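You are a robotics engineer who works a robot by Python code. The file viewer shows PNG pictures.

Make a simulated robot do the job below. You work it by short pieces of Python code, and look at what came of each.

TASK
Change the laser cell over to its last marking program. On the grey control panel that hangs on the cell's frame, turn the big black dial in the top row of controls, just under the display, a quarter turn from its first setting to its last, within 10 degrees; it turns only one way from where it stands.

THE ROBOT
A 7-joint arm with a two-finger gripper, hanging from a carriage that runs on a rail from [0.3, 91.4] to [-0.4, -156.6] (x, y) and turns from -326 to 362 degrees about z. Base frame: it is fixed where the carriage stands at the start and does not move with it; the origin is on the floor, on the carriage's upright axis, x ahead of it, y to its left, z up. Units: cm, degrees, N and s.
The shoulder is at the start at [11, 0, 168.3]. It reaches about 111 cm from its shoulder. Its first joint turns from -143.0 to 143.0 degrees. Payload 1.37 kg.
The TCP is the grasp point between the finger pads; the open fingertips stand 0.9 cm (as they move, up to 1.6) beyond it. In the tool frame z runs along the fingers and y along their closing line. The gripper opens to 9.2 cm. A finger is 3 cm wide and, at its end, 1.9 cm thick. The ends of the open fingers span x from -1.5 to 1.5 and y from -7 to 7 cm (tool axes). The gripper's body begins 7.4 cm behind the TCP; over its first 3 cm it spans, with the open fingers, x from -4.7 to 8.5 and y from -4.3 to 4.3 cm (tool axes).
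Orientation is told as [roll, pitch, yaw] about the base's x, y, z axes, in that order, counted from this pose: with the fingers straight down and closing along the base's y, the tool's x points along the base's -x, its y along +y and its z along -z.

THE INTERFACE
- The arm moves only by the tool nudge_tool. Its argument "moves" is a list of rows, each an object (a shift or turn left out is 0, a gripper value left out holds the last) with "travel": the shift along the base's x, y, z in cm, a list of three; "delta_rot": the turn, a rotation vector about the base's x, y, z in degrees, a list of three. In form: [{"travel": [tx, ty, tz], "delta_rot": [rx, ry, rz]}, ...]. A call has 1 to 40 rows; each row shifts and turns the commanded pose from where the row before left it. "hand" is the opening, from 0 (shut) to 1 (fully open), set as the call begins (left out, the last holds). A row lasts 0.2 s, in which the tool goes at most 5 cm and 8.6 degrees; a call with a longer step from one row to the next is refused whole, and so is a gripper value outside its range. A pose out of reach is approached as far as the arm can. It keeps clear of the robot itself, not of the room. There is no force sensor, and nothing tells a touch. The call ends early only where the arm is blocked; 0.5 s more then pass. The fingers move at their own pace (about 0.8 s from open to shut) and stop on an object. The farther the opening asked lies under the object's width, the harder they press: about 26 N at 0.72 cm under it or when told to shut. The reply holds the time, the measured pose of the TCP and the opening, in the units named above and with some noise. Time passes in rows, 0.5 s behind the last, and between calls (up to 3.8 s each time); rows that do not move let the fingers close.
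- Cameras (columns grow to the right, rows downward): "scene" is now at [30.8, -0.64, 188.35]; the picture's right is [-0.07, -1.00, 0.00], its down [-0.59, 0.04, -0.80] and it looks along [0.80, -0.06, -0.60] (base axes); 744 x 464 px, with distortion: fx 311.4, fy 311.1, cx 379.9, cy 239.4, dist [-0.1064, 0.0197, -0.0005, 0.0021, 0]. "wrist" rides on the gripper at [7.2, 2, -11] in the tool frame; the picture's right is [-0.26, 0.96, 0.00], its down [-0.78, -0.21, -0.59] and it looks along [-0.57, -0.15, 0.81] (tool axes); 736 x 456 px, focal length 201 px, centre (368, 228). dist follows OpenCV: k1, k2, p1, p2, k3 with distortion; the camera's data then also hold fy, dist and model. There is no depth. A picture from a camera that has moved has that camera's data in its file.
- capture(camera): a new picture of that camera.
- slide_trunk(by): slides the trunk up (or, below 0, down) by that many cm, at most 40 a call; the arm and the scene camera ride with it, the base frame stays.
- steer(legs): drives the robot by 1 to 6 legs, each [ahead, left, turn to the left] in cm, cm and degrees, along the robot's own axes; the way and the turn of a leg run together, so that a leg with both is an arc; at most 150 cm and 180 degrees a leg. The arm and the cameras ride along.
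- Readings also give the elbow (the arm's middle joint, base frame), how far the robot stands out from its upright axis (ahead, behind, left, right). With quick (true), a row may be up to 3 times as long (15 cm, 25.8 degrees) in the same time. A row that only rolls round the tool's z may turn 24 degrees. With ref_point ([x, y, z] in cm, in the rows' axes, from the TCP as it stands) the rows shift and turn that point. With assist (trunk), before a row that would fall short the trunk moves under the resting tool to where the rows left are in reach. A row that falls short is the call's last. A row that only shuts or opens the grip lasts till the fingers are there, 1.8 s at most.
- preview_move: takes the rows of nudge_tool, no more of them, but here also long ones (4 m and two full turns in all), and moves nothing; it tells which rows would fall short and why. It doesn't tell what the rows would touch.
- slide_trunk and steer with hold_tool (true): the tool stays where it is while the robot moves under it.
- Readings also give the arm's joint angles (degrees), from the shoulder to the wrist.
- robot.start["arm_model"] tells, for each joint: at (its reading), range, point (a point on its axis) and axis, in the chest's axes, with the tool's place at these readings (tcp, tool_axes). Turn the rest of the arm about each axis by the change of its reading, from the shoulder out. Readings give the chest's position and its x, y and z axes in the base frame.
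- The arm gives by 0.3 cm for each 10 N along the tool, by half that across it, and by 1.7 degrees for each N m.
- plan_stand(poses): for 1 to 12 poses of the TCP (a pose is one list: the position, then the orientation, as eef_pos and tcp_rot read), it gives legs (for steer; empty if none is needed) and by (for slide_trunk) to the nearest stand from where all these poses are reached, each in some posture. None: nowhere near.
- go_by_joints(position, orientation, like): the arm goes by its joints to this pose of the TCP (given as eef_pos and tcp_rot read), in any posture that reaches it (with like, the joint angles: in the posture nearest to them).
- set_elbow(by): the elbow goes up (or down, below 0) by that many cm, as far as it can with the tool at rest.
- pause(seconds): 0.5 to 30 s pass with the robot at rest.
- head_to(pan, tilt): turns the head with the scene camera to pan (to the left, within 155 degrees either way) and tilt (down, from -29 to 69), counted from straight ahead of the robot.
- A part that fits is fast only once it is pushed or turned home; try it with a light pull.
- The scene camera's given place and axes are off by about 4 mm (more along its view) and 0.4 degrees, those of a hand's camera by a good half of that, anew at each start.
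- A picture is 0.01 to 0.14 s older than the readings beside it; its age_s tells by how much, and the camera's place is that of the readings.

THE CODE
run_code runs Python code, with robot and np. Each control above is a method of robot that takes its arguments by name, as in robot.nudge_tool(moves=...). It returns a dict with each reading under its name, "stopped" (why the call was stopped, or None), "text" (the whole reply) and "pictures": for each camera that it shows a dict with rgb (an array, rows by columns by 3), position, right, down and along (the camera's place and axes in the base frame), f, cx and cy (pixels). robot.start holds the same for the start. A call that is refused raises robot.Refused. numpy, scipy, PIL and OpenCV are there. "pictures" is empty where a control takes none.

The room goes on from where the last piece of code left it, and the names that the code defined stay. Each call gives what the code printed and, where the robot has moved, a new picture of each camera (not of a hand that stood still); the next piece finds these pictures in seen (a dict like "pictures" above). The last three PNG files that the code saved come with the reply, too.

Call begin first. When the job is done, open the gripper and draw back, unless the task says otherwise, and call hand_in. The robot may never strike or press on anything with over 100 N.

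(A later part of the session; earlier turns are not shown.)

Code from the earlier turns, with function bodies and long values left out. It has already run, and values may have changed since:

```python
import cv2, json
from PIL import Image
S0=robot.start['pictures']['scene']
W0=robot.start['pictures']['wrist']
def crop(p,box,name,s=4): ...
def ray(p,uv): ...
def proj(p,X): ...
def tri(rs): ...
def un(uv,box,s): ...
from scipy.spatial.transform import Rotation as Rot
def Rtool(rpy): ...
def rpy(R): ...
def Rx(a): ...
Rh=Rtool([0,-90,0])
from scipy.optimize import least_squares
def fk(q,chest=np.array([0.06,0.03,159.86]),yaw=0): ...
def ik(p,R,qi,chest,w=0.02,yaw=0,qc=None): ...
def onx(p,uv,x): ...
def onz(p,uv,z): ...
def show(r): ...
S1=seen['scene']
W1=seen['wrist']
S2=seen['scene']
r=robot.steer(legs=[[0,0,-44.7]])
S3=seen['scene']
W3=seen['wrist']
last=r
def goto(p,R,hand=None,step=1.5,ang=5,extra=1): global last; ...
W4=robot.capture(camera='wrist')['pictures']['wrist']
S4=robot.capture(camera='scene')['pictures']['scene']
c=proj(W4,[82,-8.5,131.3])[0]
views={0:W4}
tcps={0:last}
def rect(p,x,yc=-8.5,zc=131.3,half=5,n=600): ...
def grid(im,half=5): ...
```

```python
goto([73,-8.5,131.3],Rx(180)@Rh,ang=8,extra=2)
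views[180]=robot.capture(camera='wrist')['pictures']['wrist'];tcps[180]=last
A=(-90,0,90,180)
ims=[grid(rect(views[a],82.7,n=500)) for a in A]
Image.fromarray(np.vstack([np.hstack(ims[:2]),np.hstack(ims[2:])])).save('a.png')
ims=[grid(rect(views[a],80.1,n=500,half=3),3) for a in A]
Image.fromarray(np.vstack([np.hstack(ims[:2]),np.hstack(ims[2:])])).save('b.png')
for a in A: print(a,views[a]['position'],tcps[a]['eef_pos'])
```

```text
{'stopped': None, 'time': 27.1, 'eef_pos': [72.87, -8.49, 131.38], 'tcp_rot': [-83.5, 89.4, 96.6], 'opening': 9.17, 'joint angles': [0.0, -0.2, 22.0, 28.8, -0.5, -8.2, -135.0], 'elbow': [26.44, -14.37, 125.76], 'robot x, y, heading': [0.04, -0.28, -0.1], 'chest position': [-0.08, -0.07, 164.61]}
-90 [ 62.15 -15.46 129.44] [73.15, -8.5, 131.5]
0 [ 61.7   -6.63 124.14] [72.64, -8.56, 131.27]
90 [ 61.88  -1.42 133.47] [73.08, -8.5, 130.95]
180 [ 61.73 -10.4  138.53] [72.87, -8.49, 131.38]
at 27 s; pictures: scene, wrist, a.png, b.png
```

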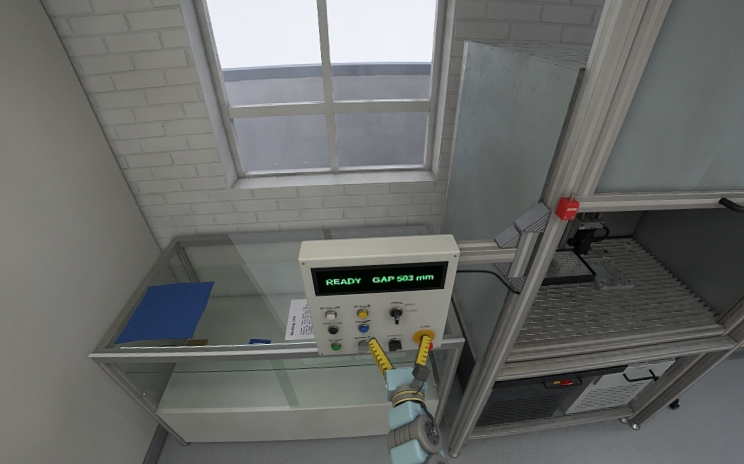

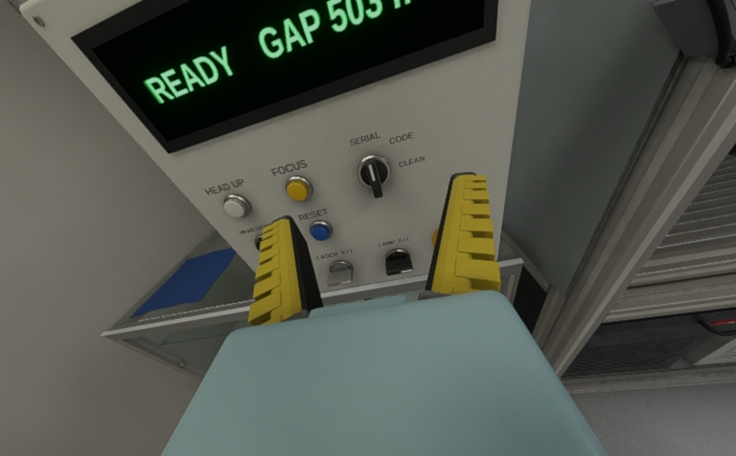

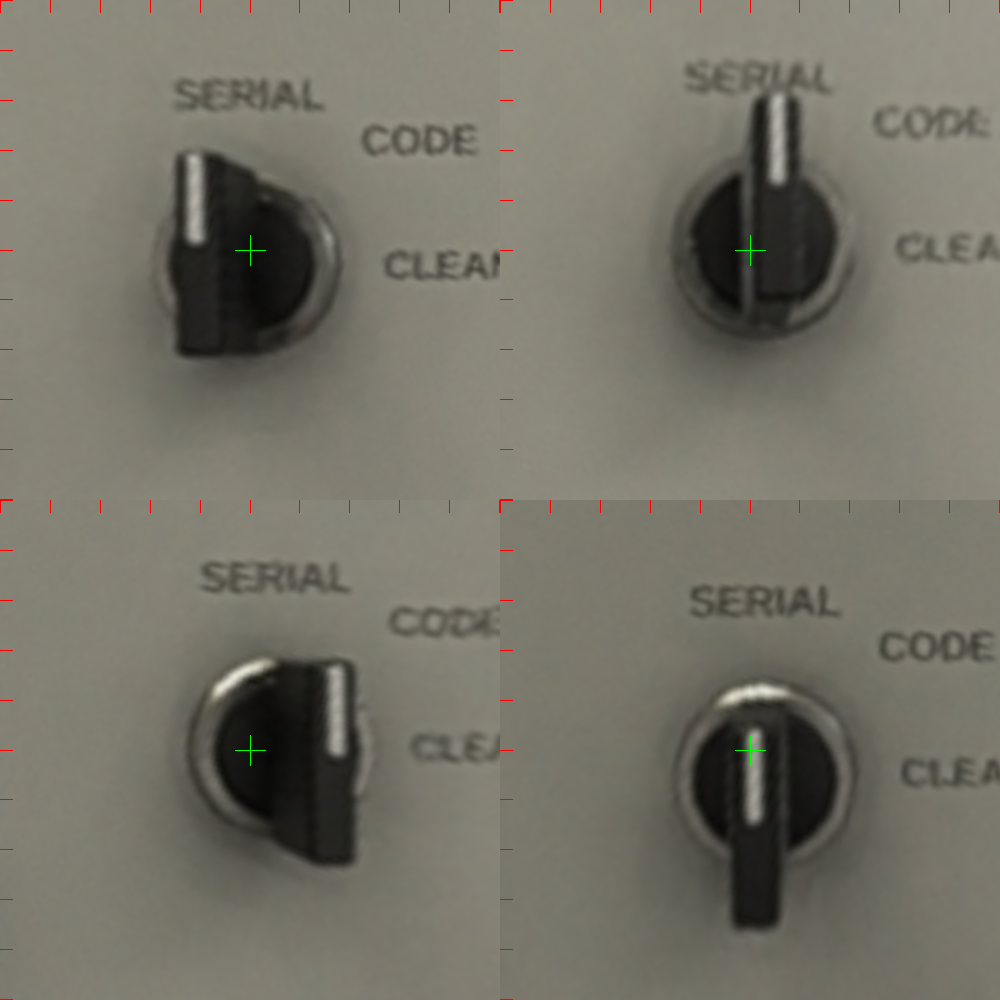

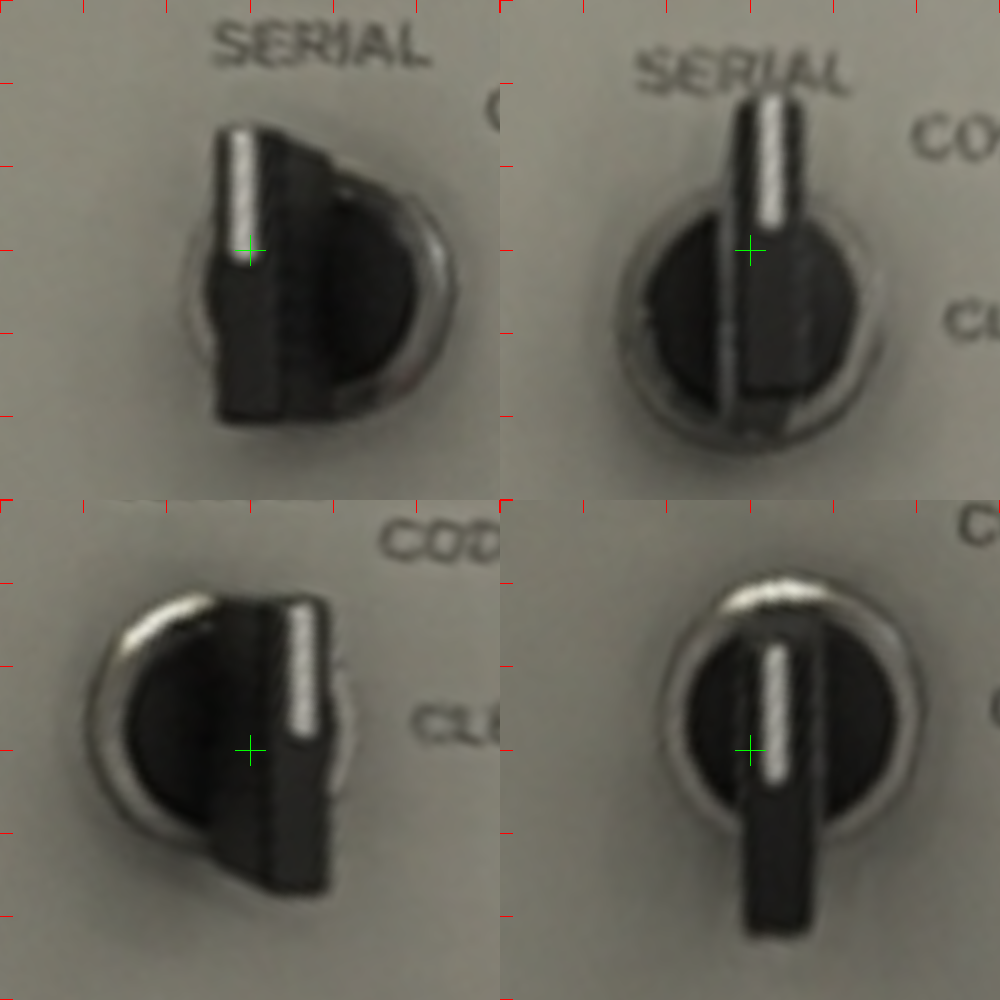

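```python
def rr(a,x,half,uv,n=500,yc=-8.5,zc=131.3):
    P=np.array([x,yc+half-2*half*uv[0]/(n-1),zc+half-2*half*uv[1]/(n-1)])
    o=np.array(views[a]['position']);v=P-o;return o,v/np.linalg.norm(v)
obs={'ring':(82.7,5,[(248,265),(263,246),(280,248),(265,273)]),'serial':(82.7,5,[(249,95),(258,77),(275,77),(265,101)]),
'lineend':(80.1,3,[(245,262),(271,229),(304,240),(275,285)]),'fintop':(80.1,3,[(244,127),(271,93),(302,100),(275,143)]),'finbot':(80.1,3,[(248,424),(275,395),(302,396),(278,438)])}
for k,(x,h,uvs) in obs.items():
    X,e=tri([rr(a,x,h,uv) for a,uv in zip(A,uvs)]);print(k,X.round(2),np.round(e,2))
goto([75.5,-8.79,131.13],Rx(180)@Rh,hand=0.0,extra=5)
Wc=robot.capture(camera='wrist')['pictures']['wrist']
Rt=Rtool(last['tcp_rot']);pt=np.array(last['eef_pos'])
im=cv2.resize(Wc['rgb'][130:300,290:460],None,fx=6,fy=6,interpolation=cv2.INTER_CUBIC)
for dz in (0,1,1.6):
  for dx in(-1.5,0,1.5):
    u=proj(Wc,pt+Rt@np.array([dx,0,dz]))[0];cv2.circle(im,(int((u[0]-290+.5)*6),int((u[1]-130+.5)*6)),3,(255,0,0) if dz else (0,255,0),-1)
Image.fromarray(im).save('a.png')
```

```text
ring [ 81.98  -8.78 131.14] [0.22 0.09 0.27 0.1 ]
serial [ 82.11  -8.73 134.46] [0.21 0.12 0.27 0.14]
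lineend [ 79.35  -8.78 131.26] [0.18 0.11 0.25 0.11]
fintop [ 79.4   -8.77 132.85] [0.22 0.09 0.27 0.11]
finbot [ 79.48  -8.81 129.4 ] [0.21 0.08 0.27 0.1 ]
{'stopped': None, 'time': 28.6, 'eef_pos': [75.56, -8.69, 131.13], 'tcp_rot': [66.0, 89.8, -113.9], 'opening': 0.0, 'joint angles': [-3.6, 1.0, 22.3, 26.9, -0.7, -7.4, -134.9], 'elbow': [28.59, -14.29, 125.75], 'robot x, y, heading': [0.04, -0.28, -0.1], 'chest position': [-0.09, -0.07, 164.61]}
at 29 s; pictures: scene, wrist, a.png
```

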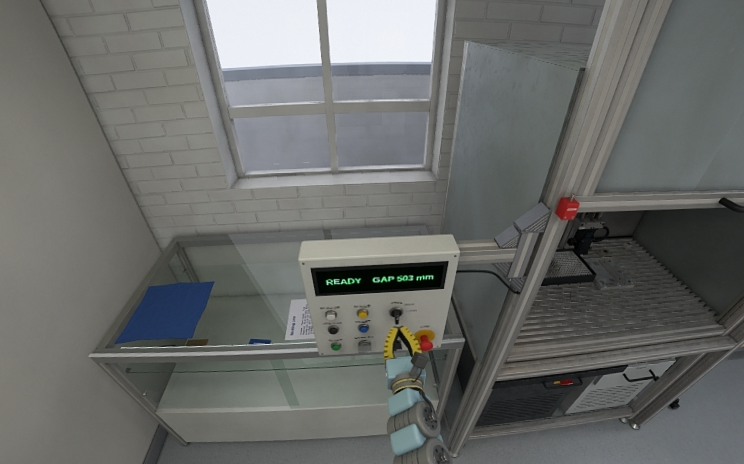

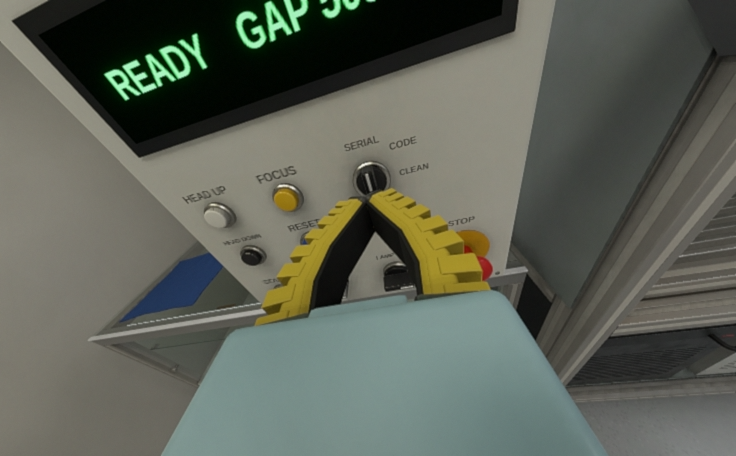

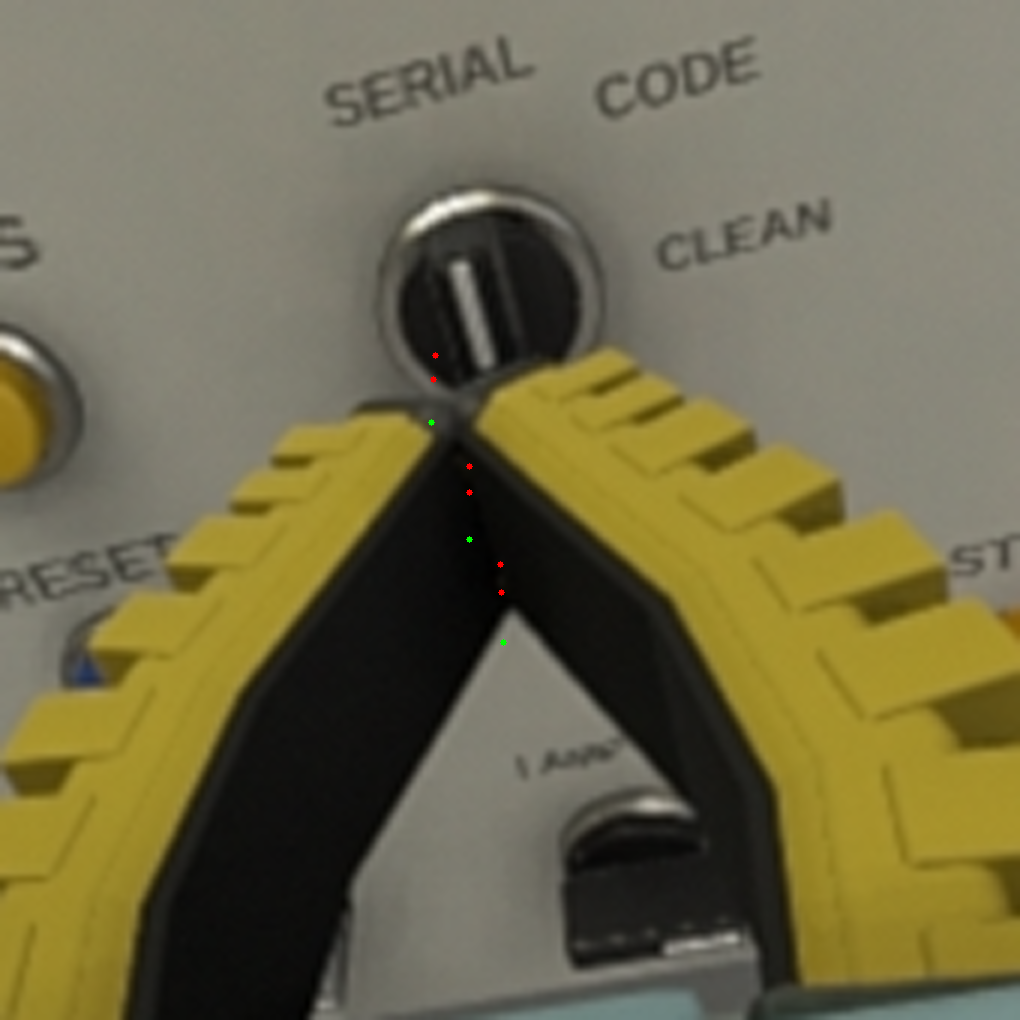

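```python
Sc=seen['scene']
WV={'W0':W0,'W1':W1,'W3':W3,'r0':views[0],'r-90':views[-90],'r90':views[90],'r180':views[180],'Wc':Wc}
SV={'S0':S0,'S1':S1,'S2':S2,'S3':S3,'Sc':Sc}
init={'yellow':[81.7,-0.2,131.6],'blue':[81.7,-0.2,125.8],'green':[81.7,7.8,118.4]}
def face(p,name):
    # centroid of colour blob near the predicted place
    u=proj(p,init[name])[0]
    if not(8<u[0]<p['rgb'].shape[1]-8 and 8<u[1]<p['rgb'].shape[0]-8): return None
    d=np.linalg.norm(np.array(init[name])-p['position']);R=int(p['f']*2.6/d)+3
    x0,y0=max(0,int(u[0])-R),max(0,int(u[1])-R)
    c=p['rgb'][y0:int(u[1])+R,x0:int(u[0])+R].astype(float)
    r_,g,b=c[...,0],c[...,1],c[...,2]
    s={'yellow':r_-b,'blue':b-r_,'green':g-(r_+b)/2}[name]
    if s.max()<30:return None
    m=(s>s.max()*.55).astype(np.uint8);n,l,st,ce=cv2.connectedComponentsWithStats(m)
    k=1+np.argmax(st[1:,4]);
    if st[k,0]==0 or st[k,1]==0 or st[k,0]+st[k,2]>=m.shape[1] or st[k,1]+st[k,3]>=m.shape[0]: return None
    return ce[k]+[x0,y0]
O=[]
for vn,p in {**WV,**SV}.items():
    for n in init:
        u=face(p,n)
        if u is not None and not(vn=='Wc' and n=='blue'): O.append((vn,n,u))
for k,(x,h,uvs) in obs.items():
    if k=='ring':continue
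    for a,uv in zip(A,uvs):
        o,v=rr(a,x,h,uv);O.append(('r%d'%a,k,proj(views[a],o+v*20)[0]))
    init[k]=tri([rr(a,x,h,uv) for a,uv in zip(A,uvs)])[0]
O+=[('W0','fintop',np.array(un((224,414),(150,140),5))),('W0','finbot',np.array(un((305,352),(150,140),5))),
    ('W3','lineend',np.array(un((409,399),(320,110),8))),('W3','serial',np.array(un((458,532),(320,110),8))),
    ('Wc','serial',np.array(un((430,83),(290,130),6))),('S0','serial',np.array(un((564,421),(285,205),5))),('W0','serial',np.array(un((260,515),(150,140),5)))]
names=list(init);ALL={**WV,**SV}
def corr(p,e):
    B=np.stack([p['right'],p['down'],p['along']],1);B2=B@Rot.from_rotvec(np.radians(e[3:6])).as_matrix()
    q=dict(p);q.update(position=p['position']+B@e[:3],right=B2[:,0],down=B2[:,1],along=B2[:,2]);return q
vn_=list(ALL)
def res(z):
    ew,es=z[:6],z[6:12];X=z[12:12+3*len(names)].reshape(-1,3);ev=z[12+3*len(names):].reshape(-1,6)
    out=[ew[:3]/.25,ew[3:]/.25,es[:3]/.45,es[3:]/.4,(ev[:,:3]/.06).ravel(),(ev[:,3:]/.12).ravel()]
    for vn,n,u in O:
        p=corr(ALL[vn],(ew if vn in WV else es)+ev[vn_.index(vn)])
        out.append((proj(p,X[names.index(n)])[0]-u)/0.5)
    return np.concatenate(out)
z0=np.r_[np.zeros(12),np.concatenate([init[n] for n in names]),np.zeros(6*len(vn_))]
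s=least_squares(res,z0,loss='soft_l1',f_scale=2)
z=s.x;EW,ES=z[:6],z[6:12];print(EW.round(2),ES.round(2))
sd=np.sqrt(np.diag(np.linalg.inv(s.jac.T@s.jac)))
for i,n in enumerate(names):print(n,z[12+3*i:15+3*i].round(2),sd[12+3*i:15+3*i].round(2))
rs=s.fun[-2*len(O):].reshape(-1,2)*.5
print([(o[0],o[1],r.round(1).tolist()) for o,r in zip(O,rs) if np.abs(r).max()>.8],len(O))
crop(Sc,(370,295,440,375),'a.png',12)
```

```text
[-0.04 -0.1  -0.01 -0.1  -0.47  0.15] [-0.06  0.05 -0.07 -0.29  0.26  0.03]
yellow [ 81.62  -0.36 131.62] [0.1  0.05 0.05]
blue [ 81.63  -0.35 125.64] [0.11 0.05 0.06]
green [ 81.74   7.59 117.81] [0.13 0.09 0.13]
serial [ 82.32  -8.76 134.45] [0.11 0.04 0.04]
lineend [ 79.53  -8.78 131.23] [0.12 0.04 0.04]
fintop [ 79.61  -8.79 132.85] [0.11 0.04 0.04]
finbot [ 79.69  -8.8  129.36] [0.12 0.04 0.04]
[('r-90', 'blue', [1.8, 0.5])] 53
at 29 s; pictures: a.png
```

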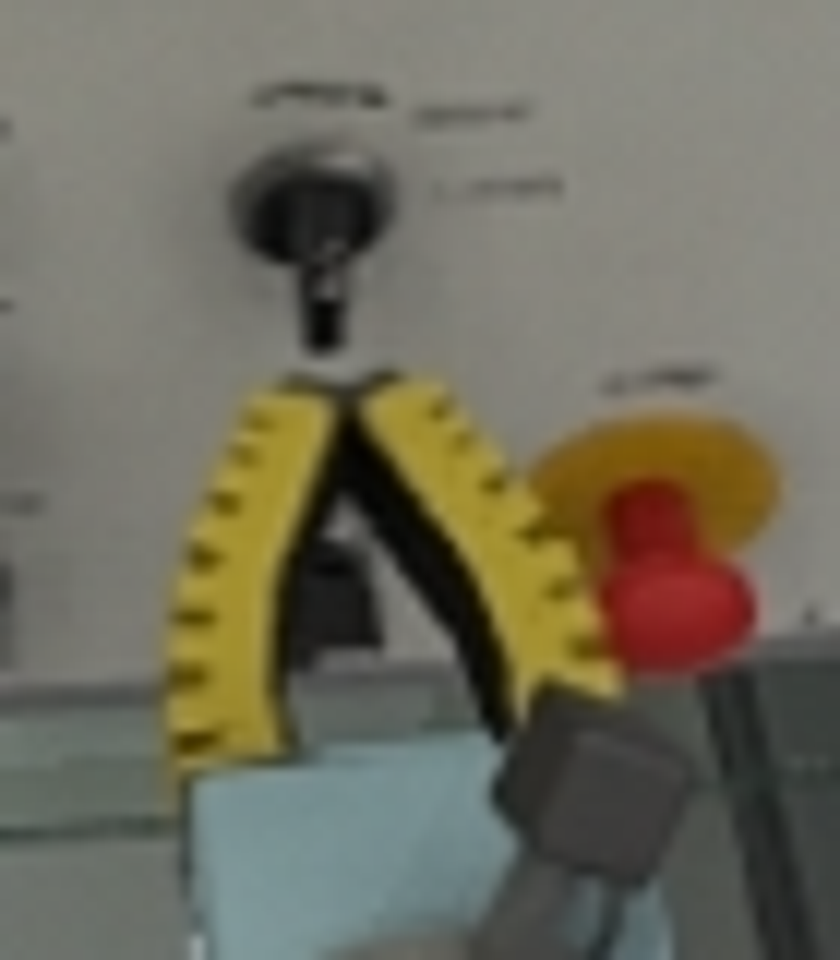

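```python
C=np.array([80.1,-8.79,131.11]);Rg=Rx(180)@Rh
goto([76.5,C[1],C[2]],Rg,hand=0.3,extra=4)
print(robot.preview_move(moves=[{'travel':[3.6,0,0]},{'delta_rot':[95,0,0]},{'travel':[-8,0,0]}])['text'])
goto([78.3,C[1],C[2]],Rg,step=0.6,extra=2)
Wa=robot.capture(camera='wrist')['pictures']['wrist'];Sa=robot.capture(camera='scene')['pictures']['scene']
crop(Wa,(290,130,460,300),'a.png',6);crop(Sa,(370,295,440,375),'b.png',12)
```

```text
{'stopped': None, 'time': 29.7, 'eef_pos': [76.44, -8.78, 131.11], 'tcp_rot': [66.3, 90.0, -113.6], 'opening': 2.92, 'joint angles': [-4.8, 1.4, 22.4, 26.4, -0.6, -7.2, -134.8], 'elbow': [29.6, -13.98, 126.08], 'robot x, y, heading': [0.04, -0.28, -0.1], 'chest position': [-0.09, -0.07, 164.61]}
every row is in reach
{'stopped': None, 'time': 31.0, 'eef_pos': [78.22, -8.88, 131.07], 'tcp_rot': [87.5, 89.8, -92.7], 'opening': 2.92, 'joint angles': [-7.1, 2.3, 22.2, 25.2, -1.3, -6.9, -134.9], 'elbow': [31.34, -13.67, 126.12], 'robot x, y, heading': [0.04, -0.28, -0.1], 'chest position': [-0.09, -0.07, 164.61]}
at 31 s; pictures: scene, wrist, a.png, b.png
```

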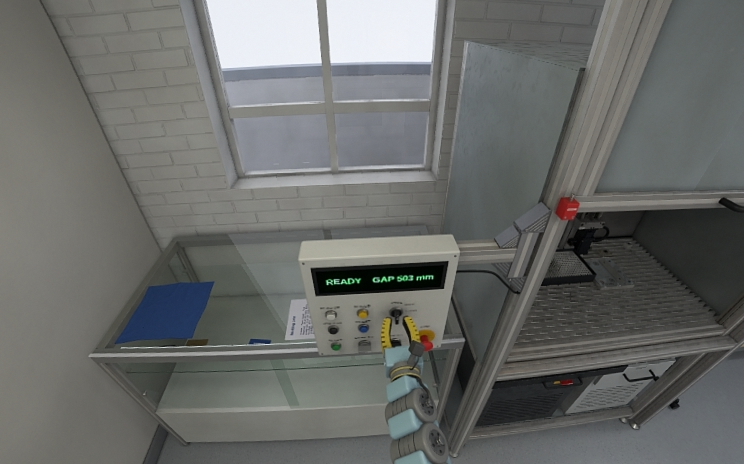

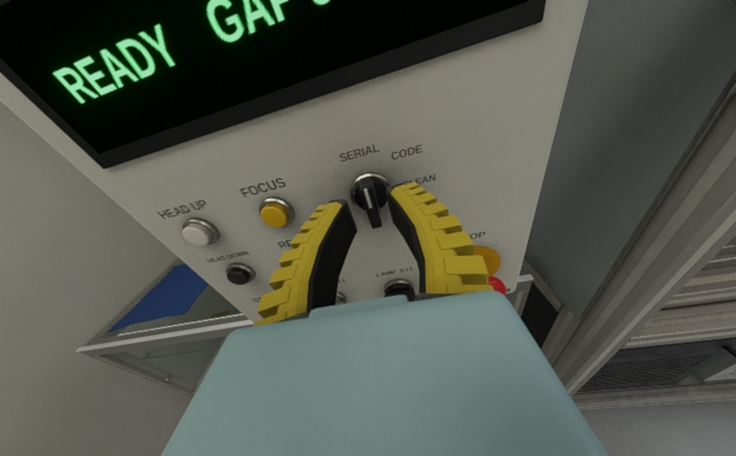

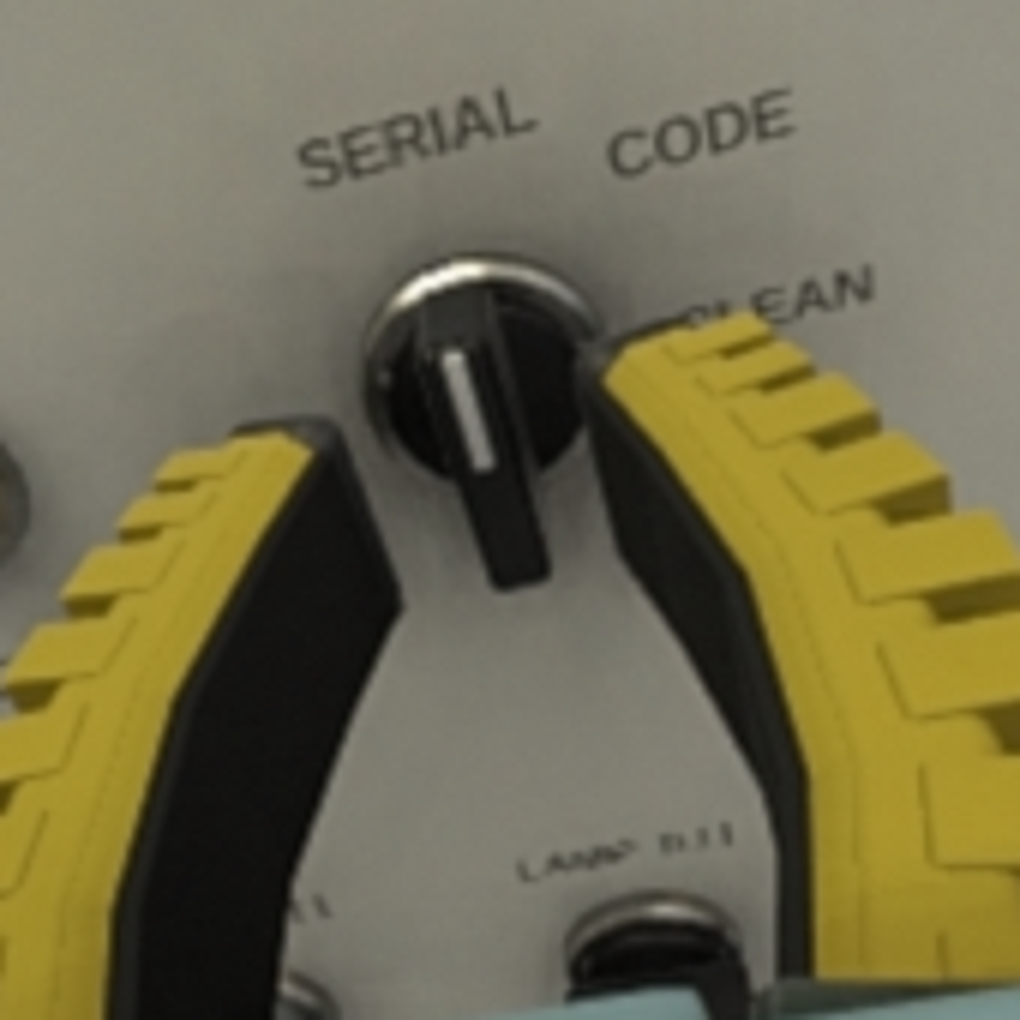

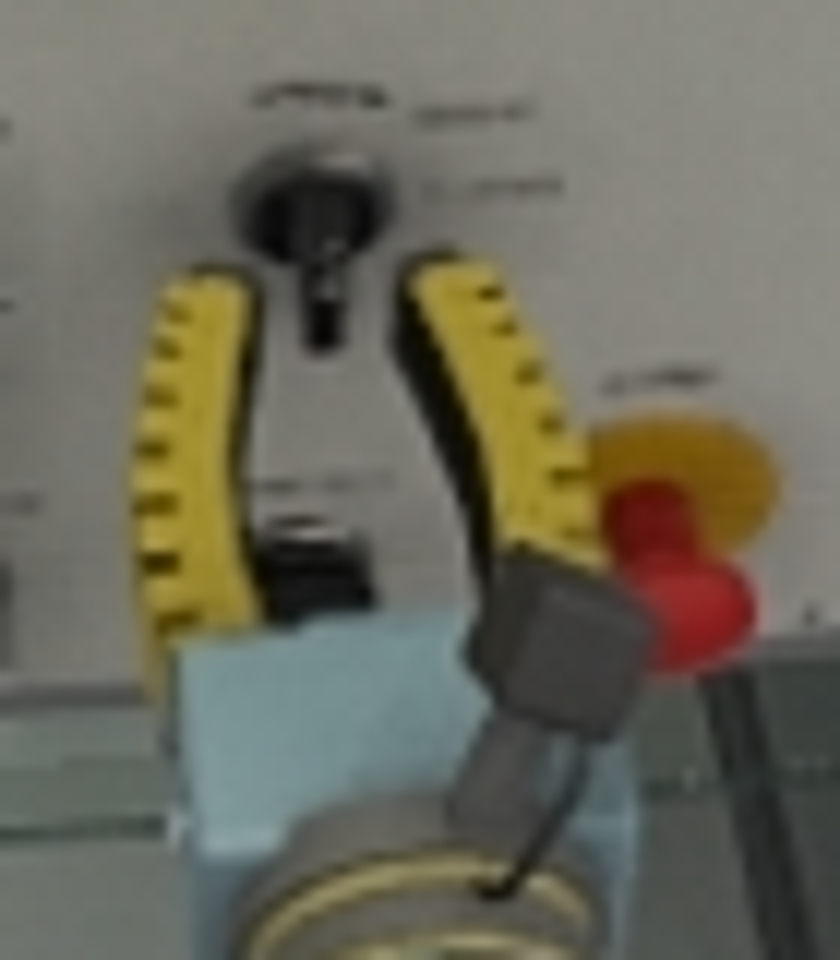

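```python
goto(C+[0.05,0,0],Rg,step=0.4,extra=2)
Wa=robot.capture(camera='wrist')['pictures']['wrist'];crop(Wa,(290,130,460,300),'a.png',6)
last=robot.nudge_tool(moves=[{'travel':[0,0,0]}]*5,hand=0.0);show(last)
Wb=robot.capture(camera='wrist')['pictures']['wrist'];Sb=robot.capture(camera='scene')['pictures']['scene']
crop(Wb,(290,130,460,300),'b.png',6);crop(Sb,(370,295,440,375),'c.png',12)
```

```text
{'stopped': None, 'time': 32.6, 'eef_pos': [80.23, -8.76, 131.27], 'tcp_rot': [-110.6, 89.8, 69.3], 'opening': 2.92, 'joint angles': [-9.9, 3.2, 22.8, 23.7, -0.4, -6.2, -134.7], 'elbow': [33.24, -13.3, 126.48], 'robot x, y, heading': [0.04, -0.28, -0.1], 'chest position': [-0.08, -0.07, 164.61]}
{'stopped': None, 'time': 33.9, 'eef_pos': [80.07, -8.89, 131.15], 'tcp_rot': [-114.1, 89.8, 65.8], 'opening': 0.18, 'joint angles': [-9.7, 3.2, 22.7, 23.8, -0.5, -6.2, -134.6], 'elbow': [33.17, -13.22, 126.6], 'robot x, y, heading': [0.04, -0.28, -0.1], 'chest position': [-0.1, -0.09, 164.61]}
at 34 s; pictures: scene, wrist, a.png, b.png, c.png
```

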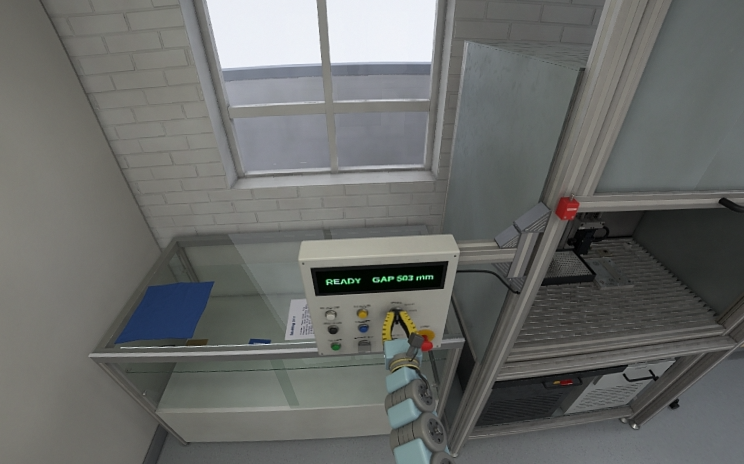

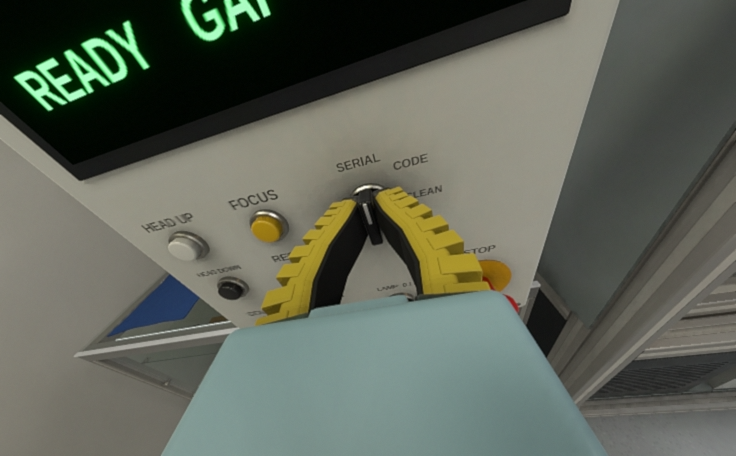

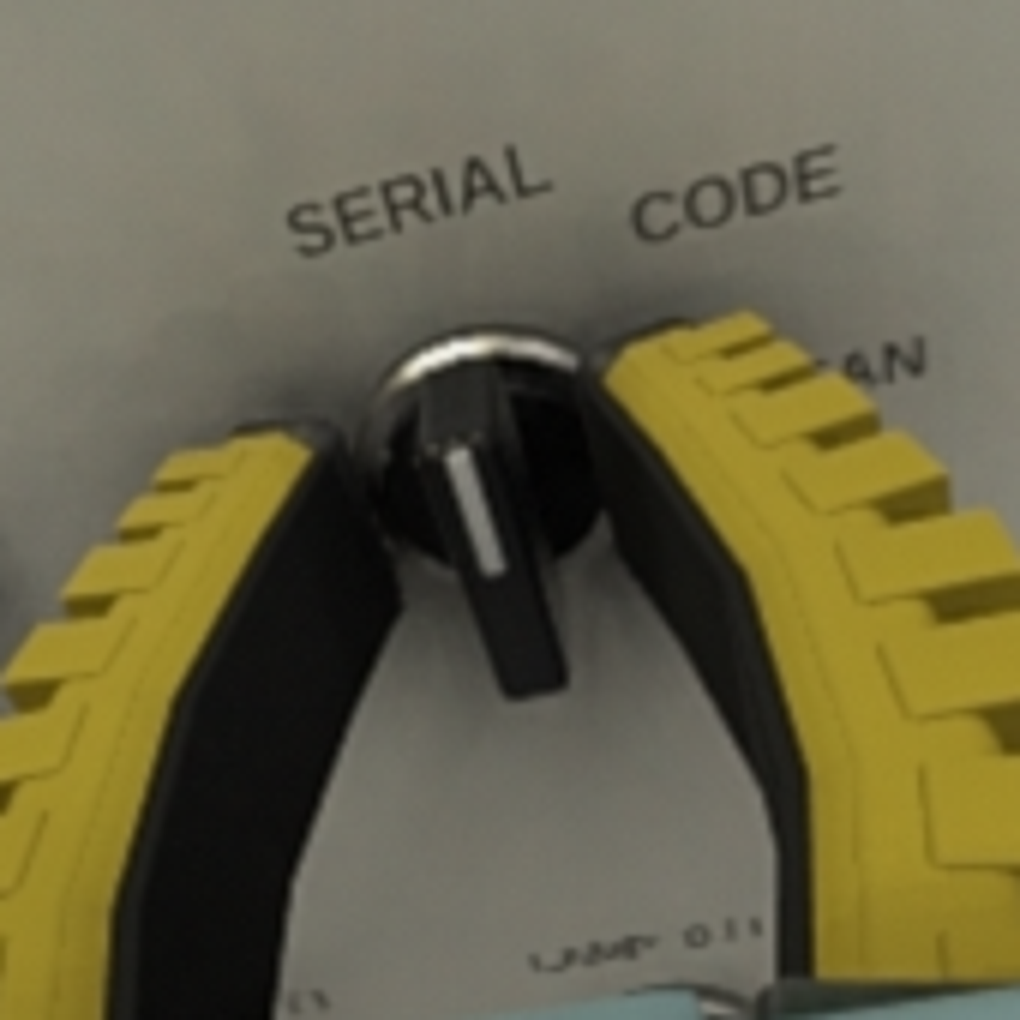

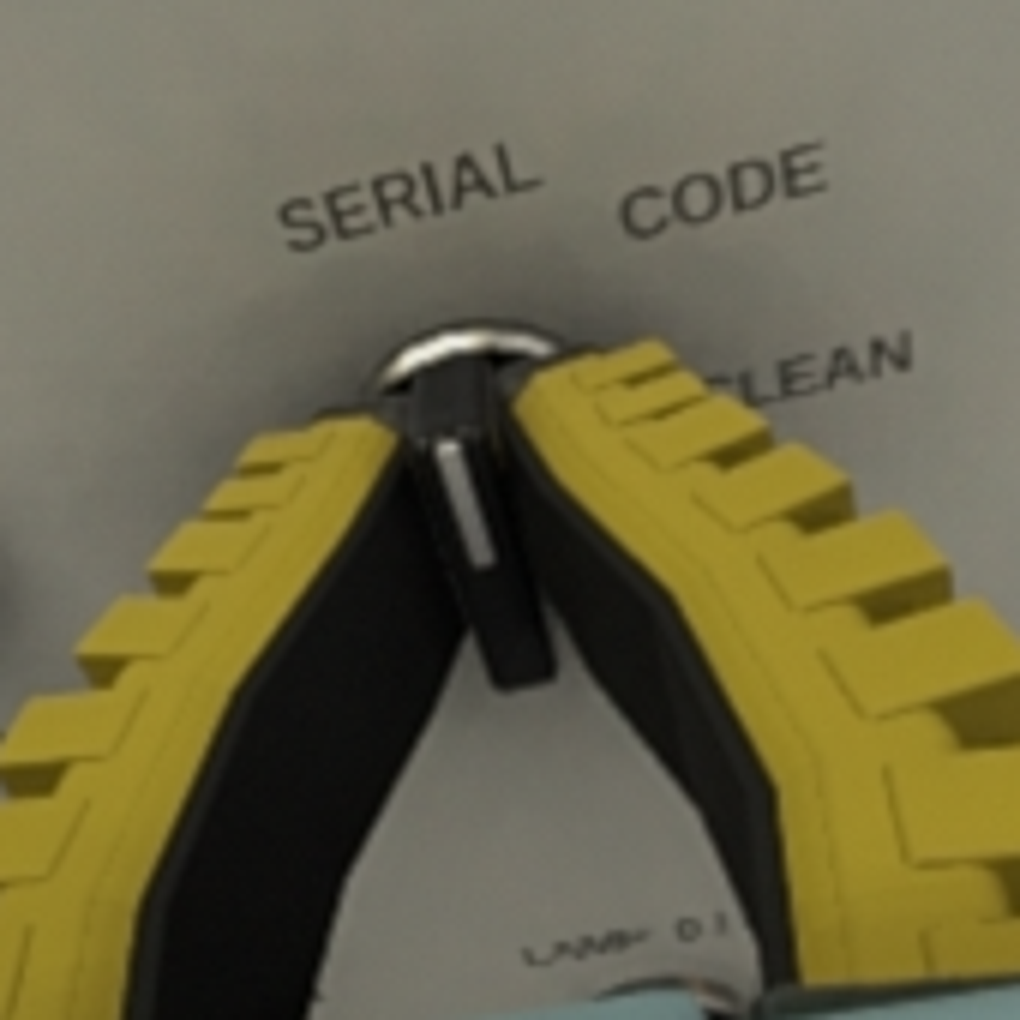

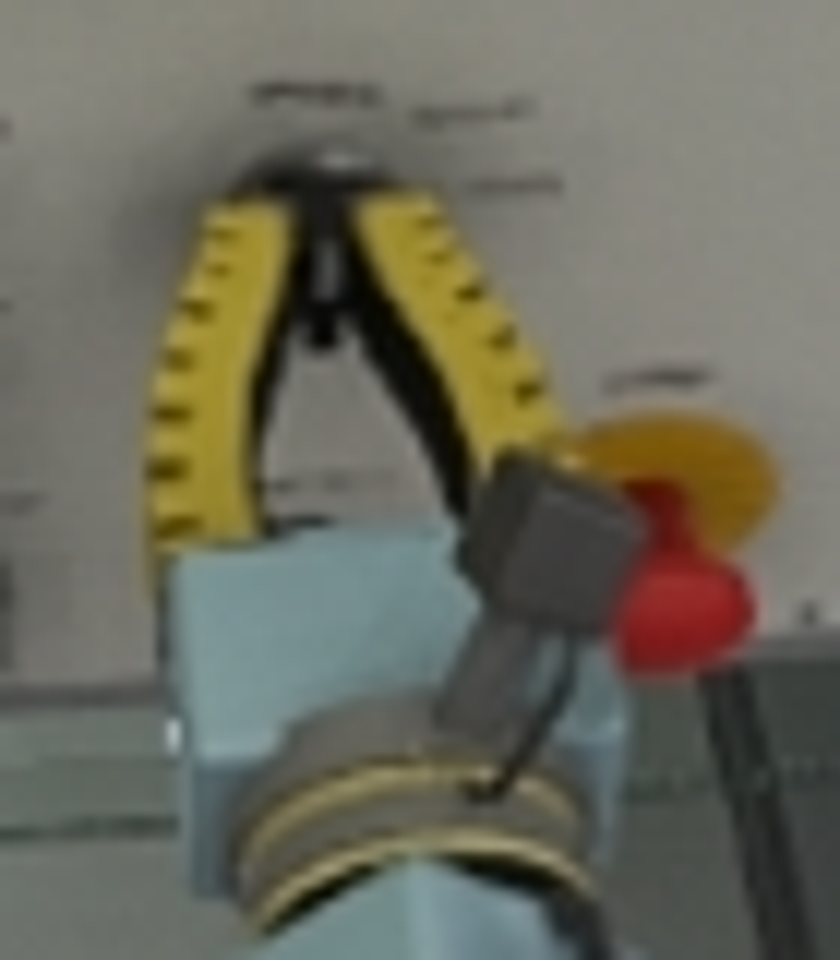

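```python
def roll(r): 
    return np.degrees(Rot.from_matrix(Rtool(r['tcp_rot'])@Rg.T).as_rotvec()).round(1)
print(roll(last))
last=robot.nudge_tool(moves=[{'delta_rot':[3,0,0]}]*15+[{'travel':[0,0,0]}]);show(last);print(roll(last))
Wb=robot.capture(camera='wrist')['pictures']['wrist']
crop(Wb,(290,130,460,300),'a.png',6)
Image.fromarray(grid(rect(corr(Wb,EW),79.6,C[1],C[2],half=5,n=700))).save('b.png')
```

```text
[ 0.2 -0.1 -0.1]
{'stopped': None, 'time': 37.2, 'eef_pos': [80.07, -8.97, 131.12], 'tcp_rot': [-90.0, 45.0, 89.9], 'opening': 0.16, 'joint angles': [-0.1, 4.2, 13.2, 24.9, 14.9, -7.1, -123.2], 'elbow': [33.36, -10.33, 123.94], 'robot x, y, heading': [0.04, -0.28, -0.1], 'chest position': [0.0, -0.05, 164.43]}
[45.  -0.  -0.1]
at 37 s; pictures: scene, wrist, a.png, b.png
```

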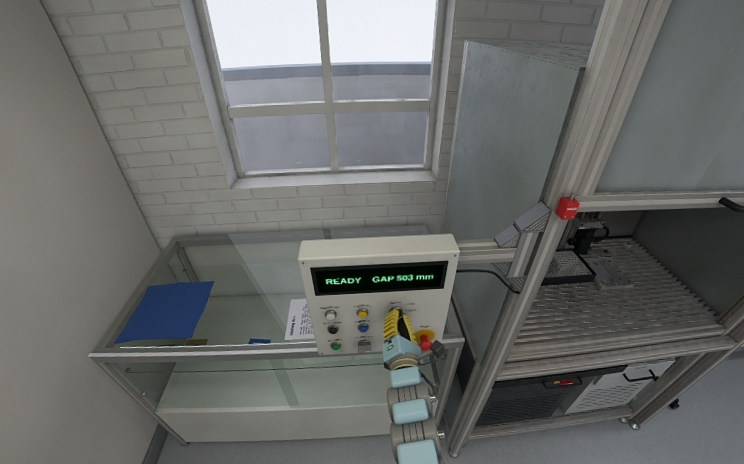

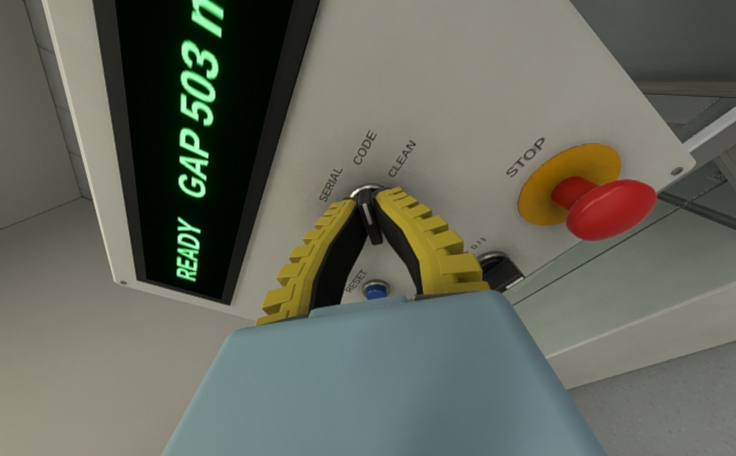

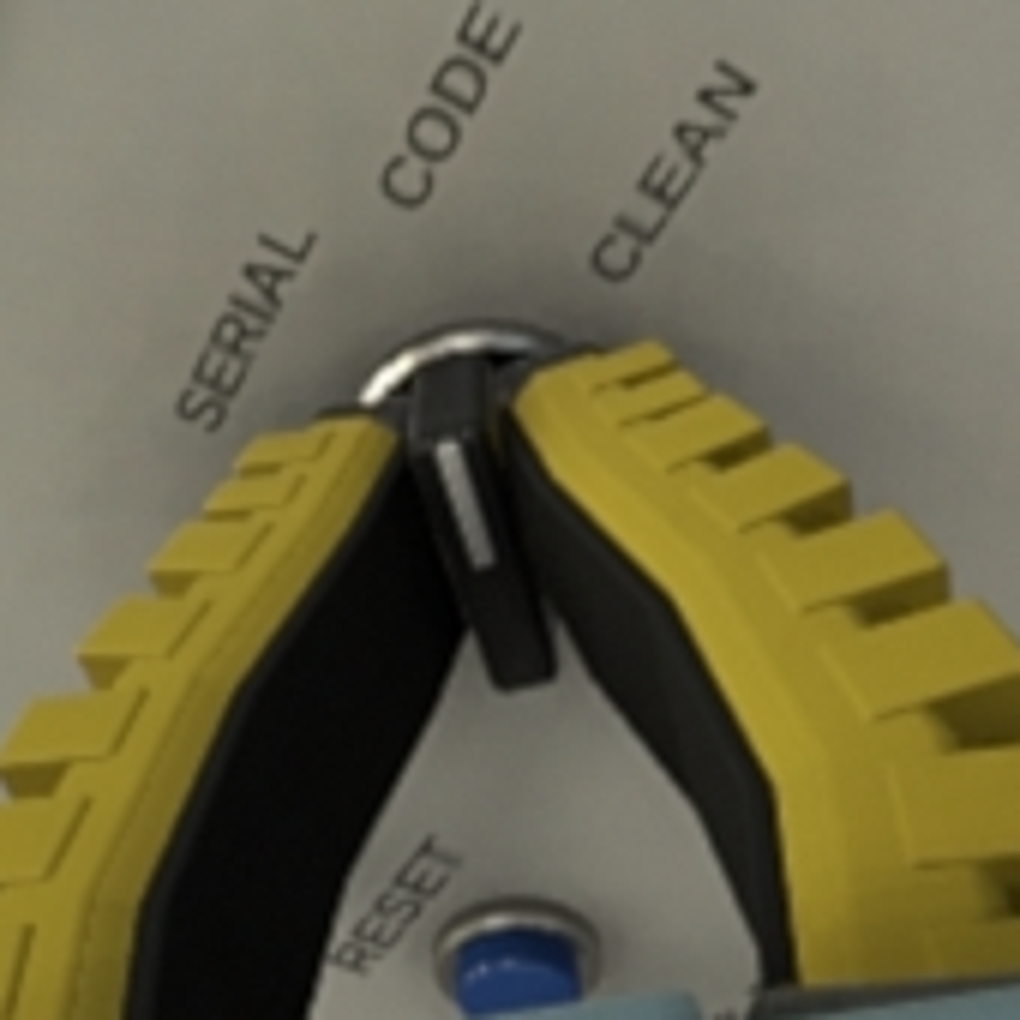

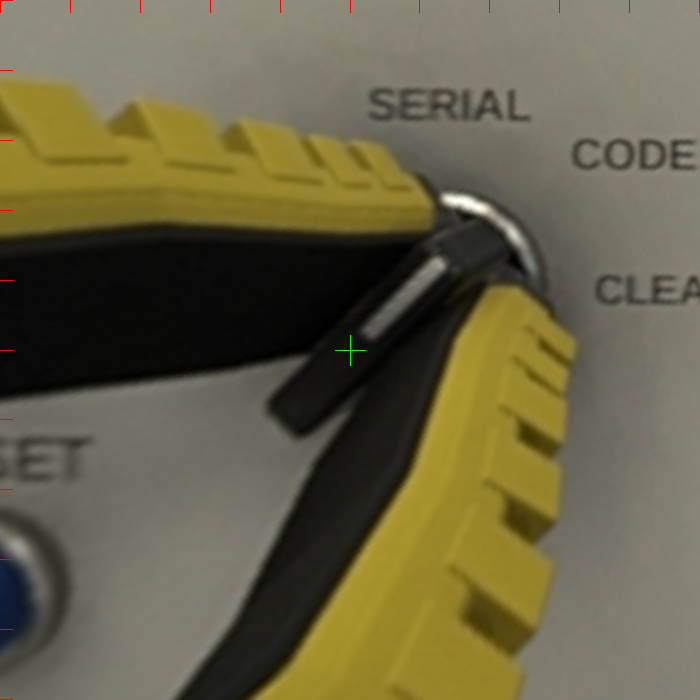

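```python
last=robot.nudge_tool(moves=[{'delta_rot':[3,0,0]}]*12+[{'delta_rot':[1.5,0,0]}]*6+[{'travel':[0,0,0]}]*2);show(last);print(roll(last))
Wb=robot.capture(camera='wrist')['pictures']['wrist']
crop(Wb,(290,130,460,300),'a.png',6)
Image.fromarray(grid(rect(corr(Wb,EW),79.6,C[1],C[2],half=5,n=700))).save('b.png')
```

```text
{'stopped': None, 'time': 41.3, 'eef_pos': [80.13, -9.03, 131.13], 'tcp_rot': [-90.1, 0.0, 89.8], 'opening': 0.16, 'joint angles': [11.9, 4.5, 0.2, 25.2, 27.2, -8.9, -114.2], 'elbow': [34.21, -4.89, 122.82], 'robot x, y, heading': [0.04, -0.28, -0.1], 'chest position': [-0.03, -0.02, 164.67]}
[90.  -0.2 -0.1]
at 41 s; pictures: scene, wrist, a.png, b.png
```

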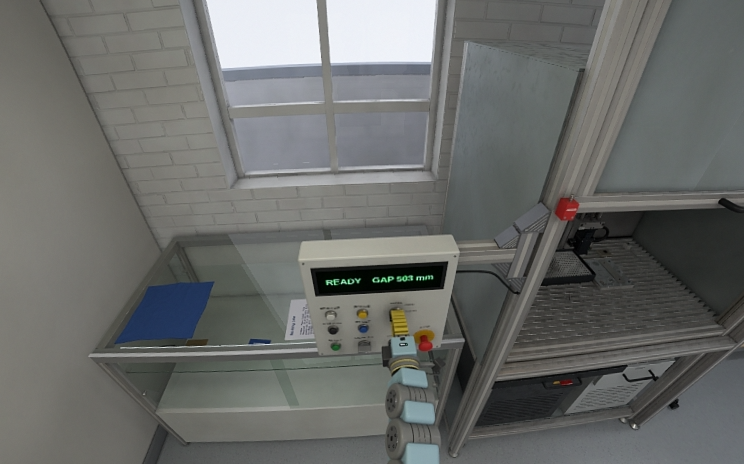

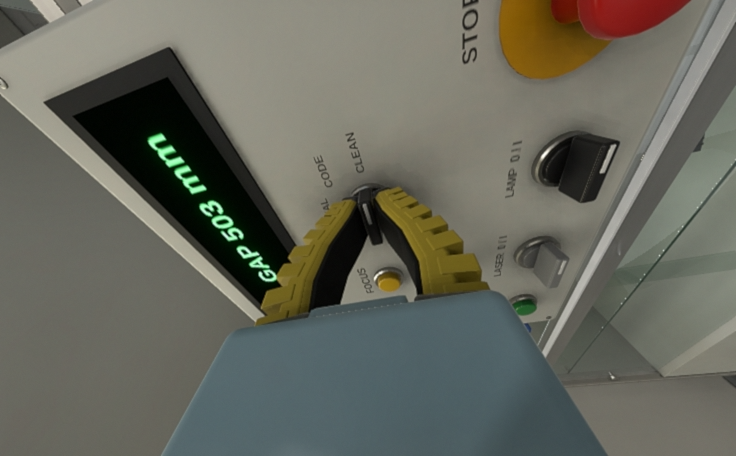

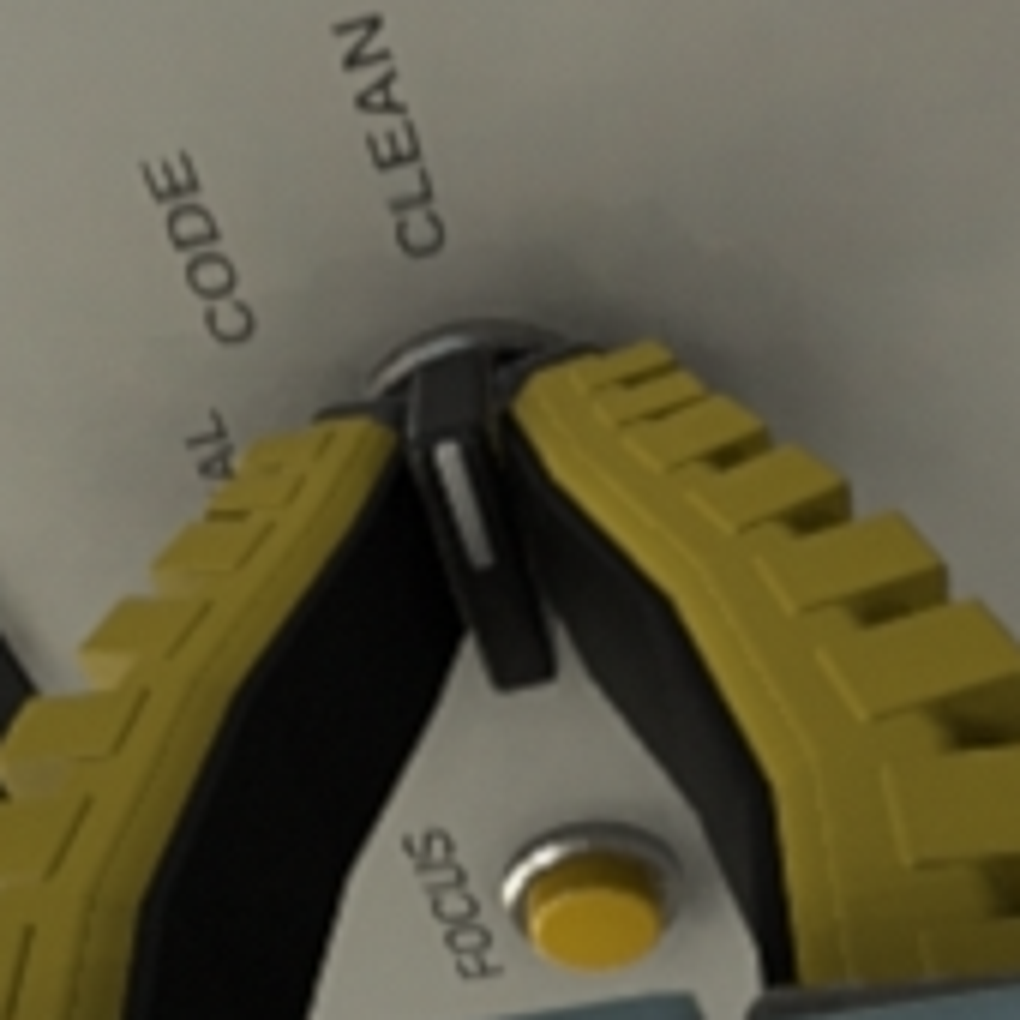

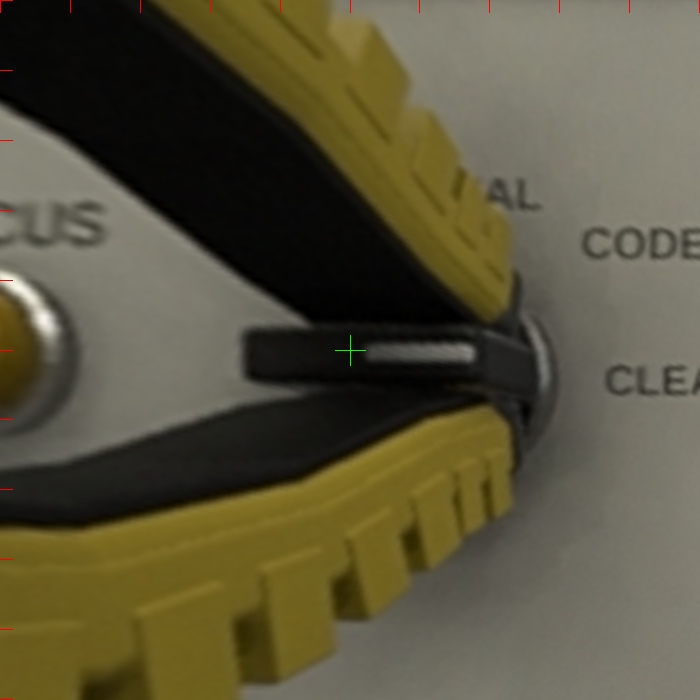

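```python
last=robot.nudge_tool(moves=[{'travel':[0,0,0]}]*5,hand=0.28);show(last)
print(robot.preview_move(moves=[{'travel':[-12,0,0]}])['text'])
last=robot.nudge_tool(moves=[{'travel':[-0.7,0,0]}]*5+[{'travel':[-1.5,0,0]}]*3);show(last)
last=robot.nudge_tool(moves=[{'travel':[-1,0,0]}]*3+[{'travel':[0,0,0]}]*3,hand=1.0);show(last)
last=robot.pause(seconds=3)
Wb=robot.capture(camera='wrist')['pictures']['wrist'];Sb=robot.capture(camera='scene')['pictures']['scene']
im=rect(corr(Wb,EW),79.6,C[1],C[2],half=5,n=700)
Image.fromarray(grid(im)).save('a.png')
g=im.mean(2);sub=g[325:375,350:480];m=sub>(sub.max()+np.percentile(sub,20))/2
n,l,st,ce=cv2.connectedComponentsWithStats(m.astype(np.uint8));k=1+np.argmax(st[1:,4]);P=np.argwhere(l==k)[:,::-1].astype(float)
v=np.linalg.svd(P-P.mean(0))[2][0];v*=np.sign(v[0]);print('pointer, clockwise from up',90+np.degrees(np.arctan2(v[1],v[0])),st[k])
crop(Sb,(290,225,470,365),'b.png',5);crop(S3,(290,225,470,365),'c.png',5)
```

```text
{'stopped': None, 'time': 42.7, 'eef_pos': [80.22, -8.64, 131.16], 'tcp_rot': [-90.1, 0.0, 89.8], 'opening': 2.75, 'joint angles': [11.8, 4.6, 0.0, 25.2, 26.7, -8.9, -114.2], 'elbow': [34.08, -5.23, 122.92], 'robot x, y, heading': [0.04, -0.28, -0.1], 'chest position': [-0.02, 0.02, 164.67]}
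every row is in reach
{'stopped': None, 'time': 44.9, 'eef_pos': [72.16, -8.68, 131.22], 'tcp_rot': [-90.1, 0.0, 89.8], 'opening': 2.75, 'joint angles': [13.8, 0.3, 1.1, 29.7, 26.8, -10.5, -110.9], 'elbow': [26.81, -4.6, 121.22], 'robot x, y, heading': [0.04, -0.28, -0.1], 'chest position': [-0.02, 0.02, 164.67]}
{'stopped': None, 'time': 46.2, 'eef_pos': [69.08, -8.59, 131.03], 'tcp_rot': [-90.1, -0.4, 89.7], 'opening': 9.18, 'joint angles': [15.2, -1.3, 1.3, 31.2, 28.0, -11.0, -110.8], 'elbow': [24.12, -4.52, 120.89], 'robot x, y, heading': [0.04, -0.28, -0.1], 'chest position': [-0.02, 0.02, 164.64]}
pointer, clockwise from up 90.21355084315483 [  14   21  106   18 1714]
at 49 s; pictures: scene, wrist, a.png, b.png, c.png
```

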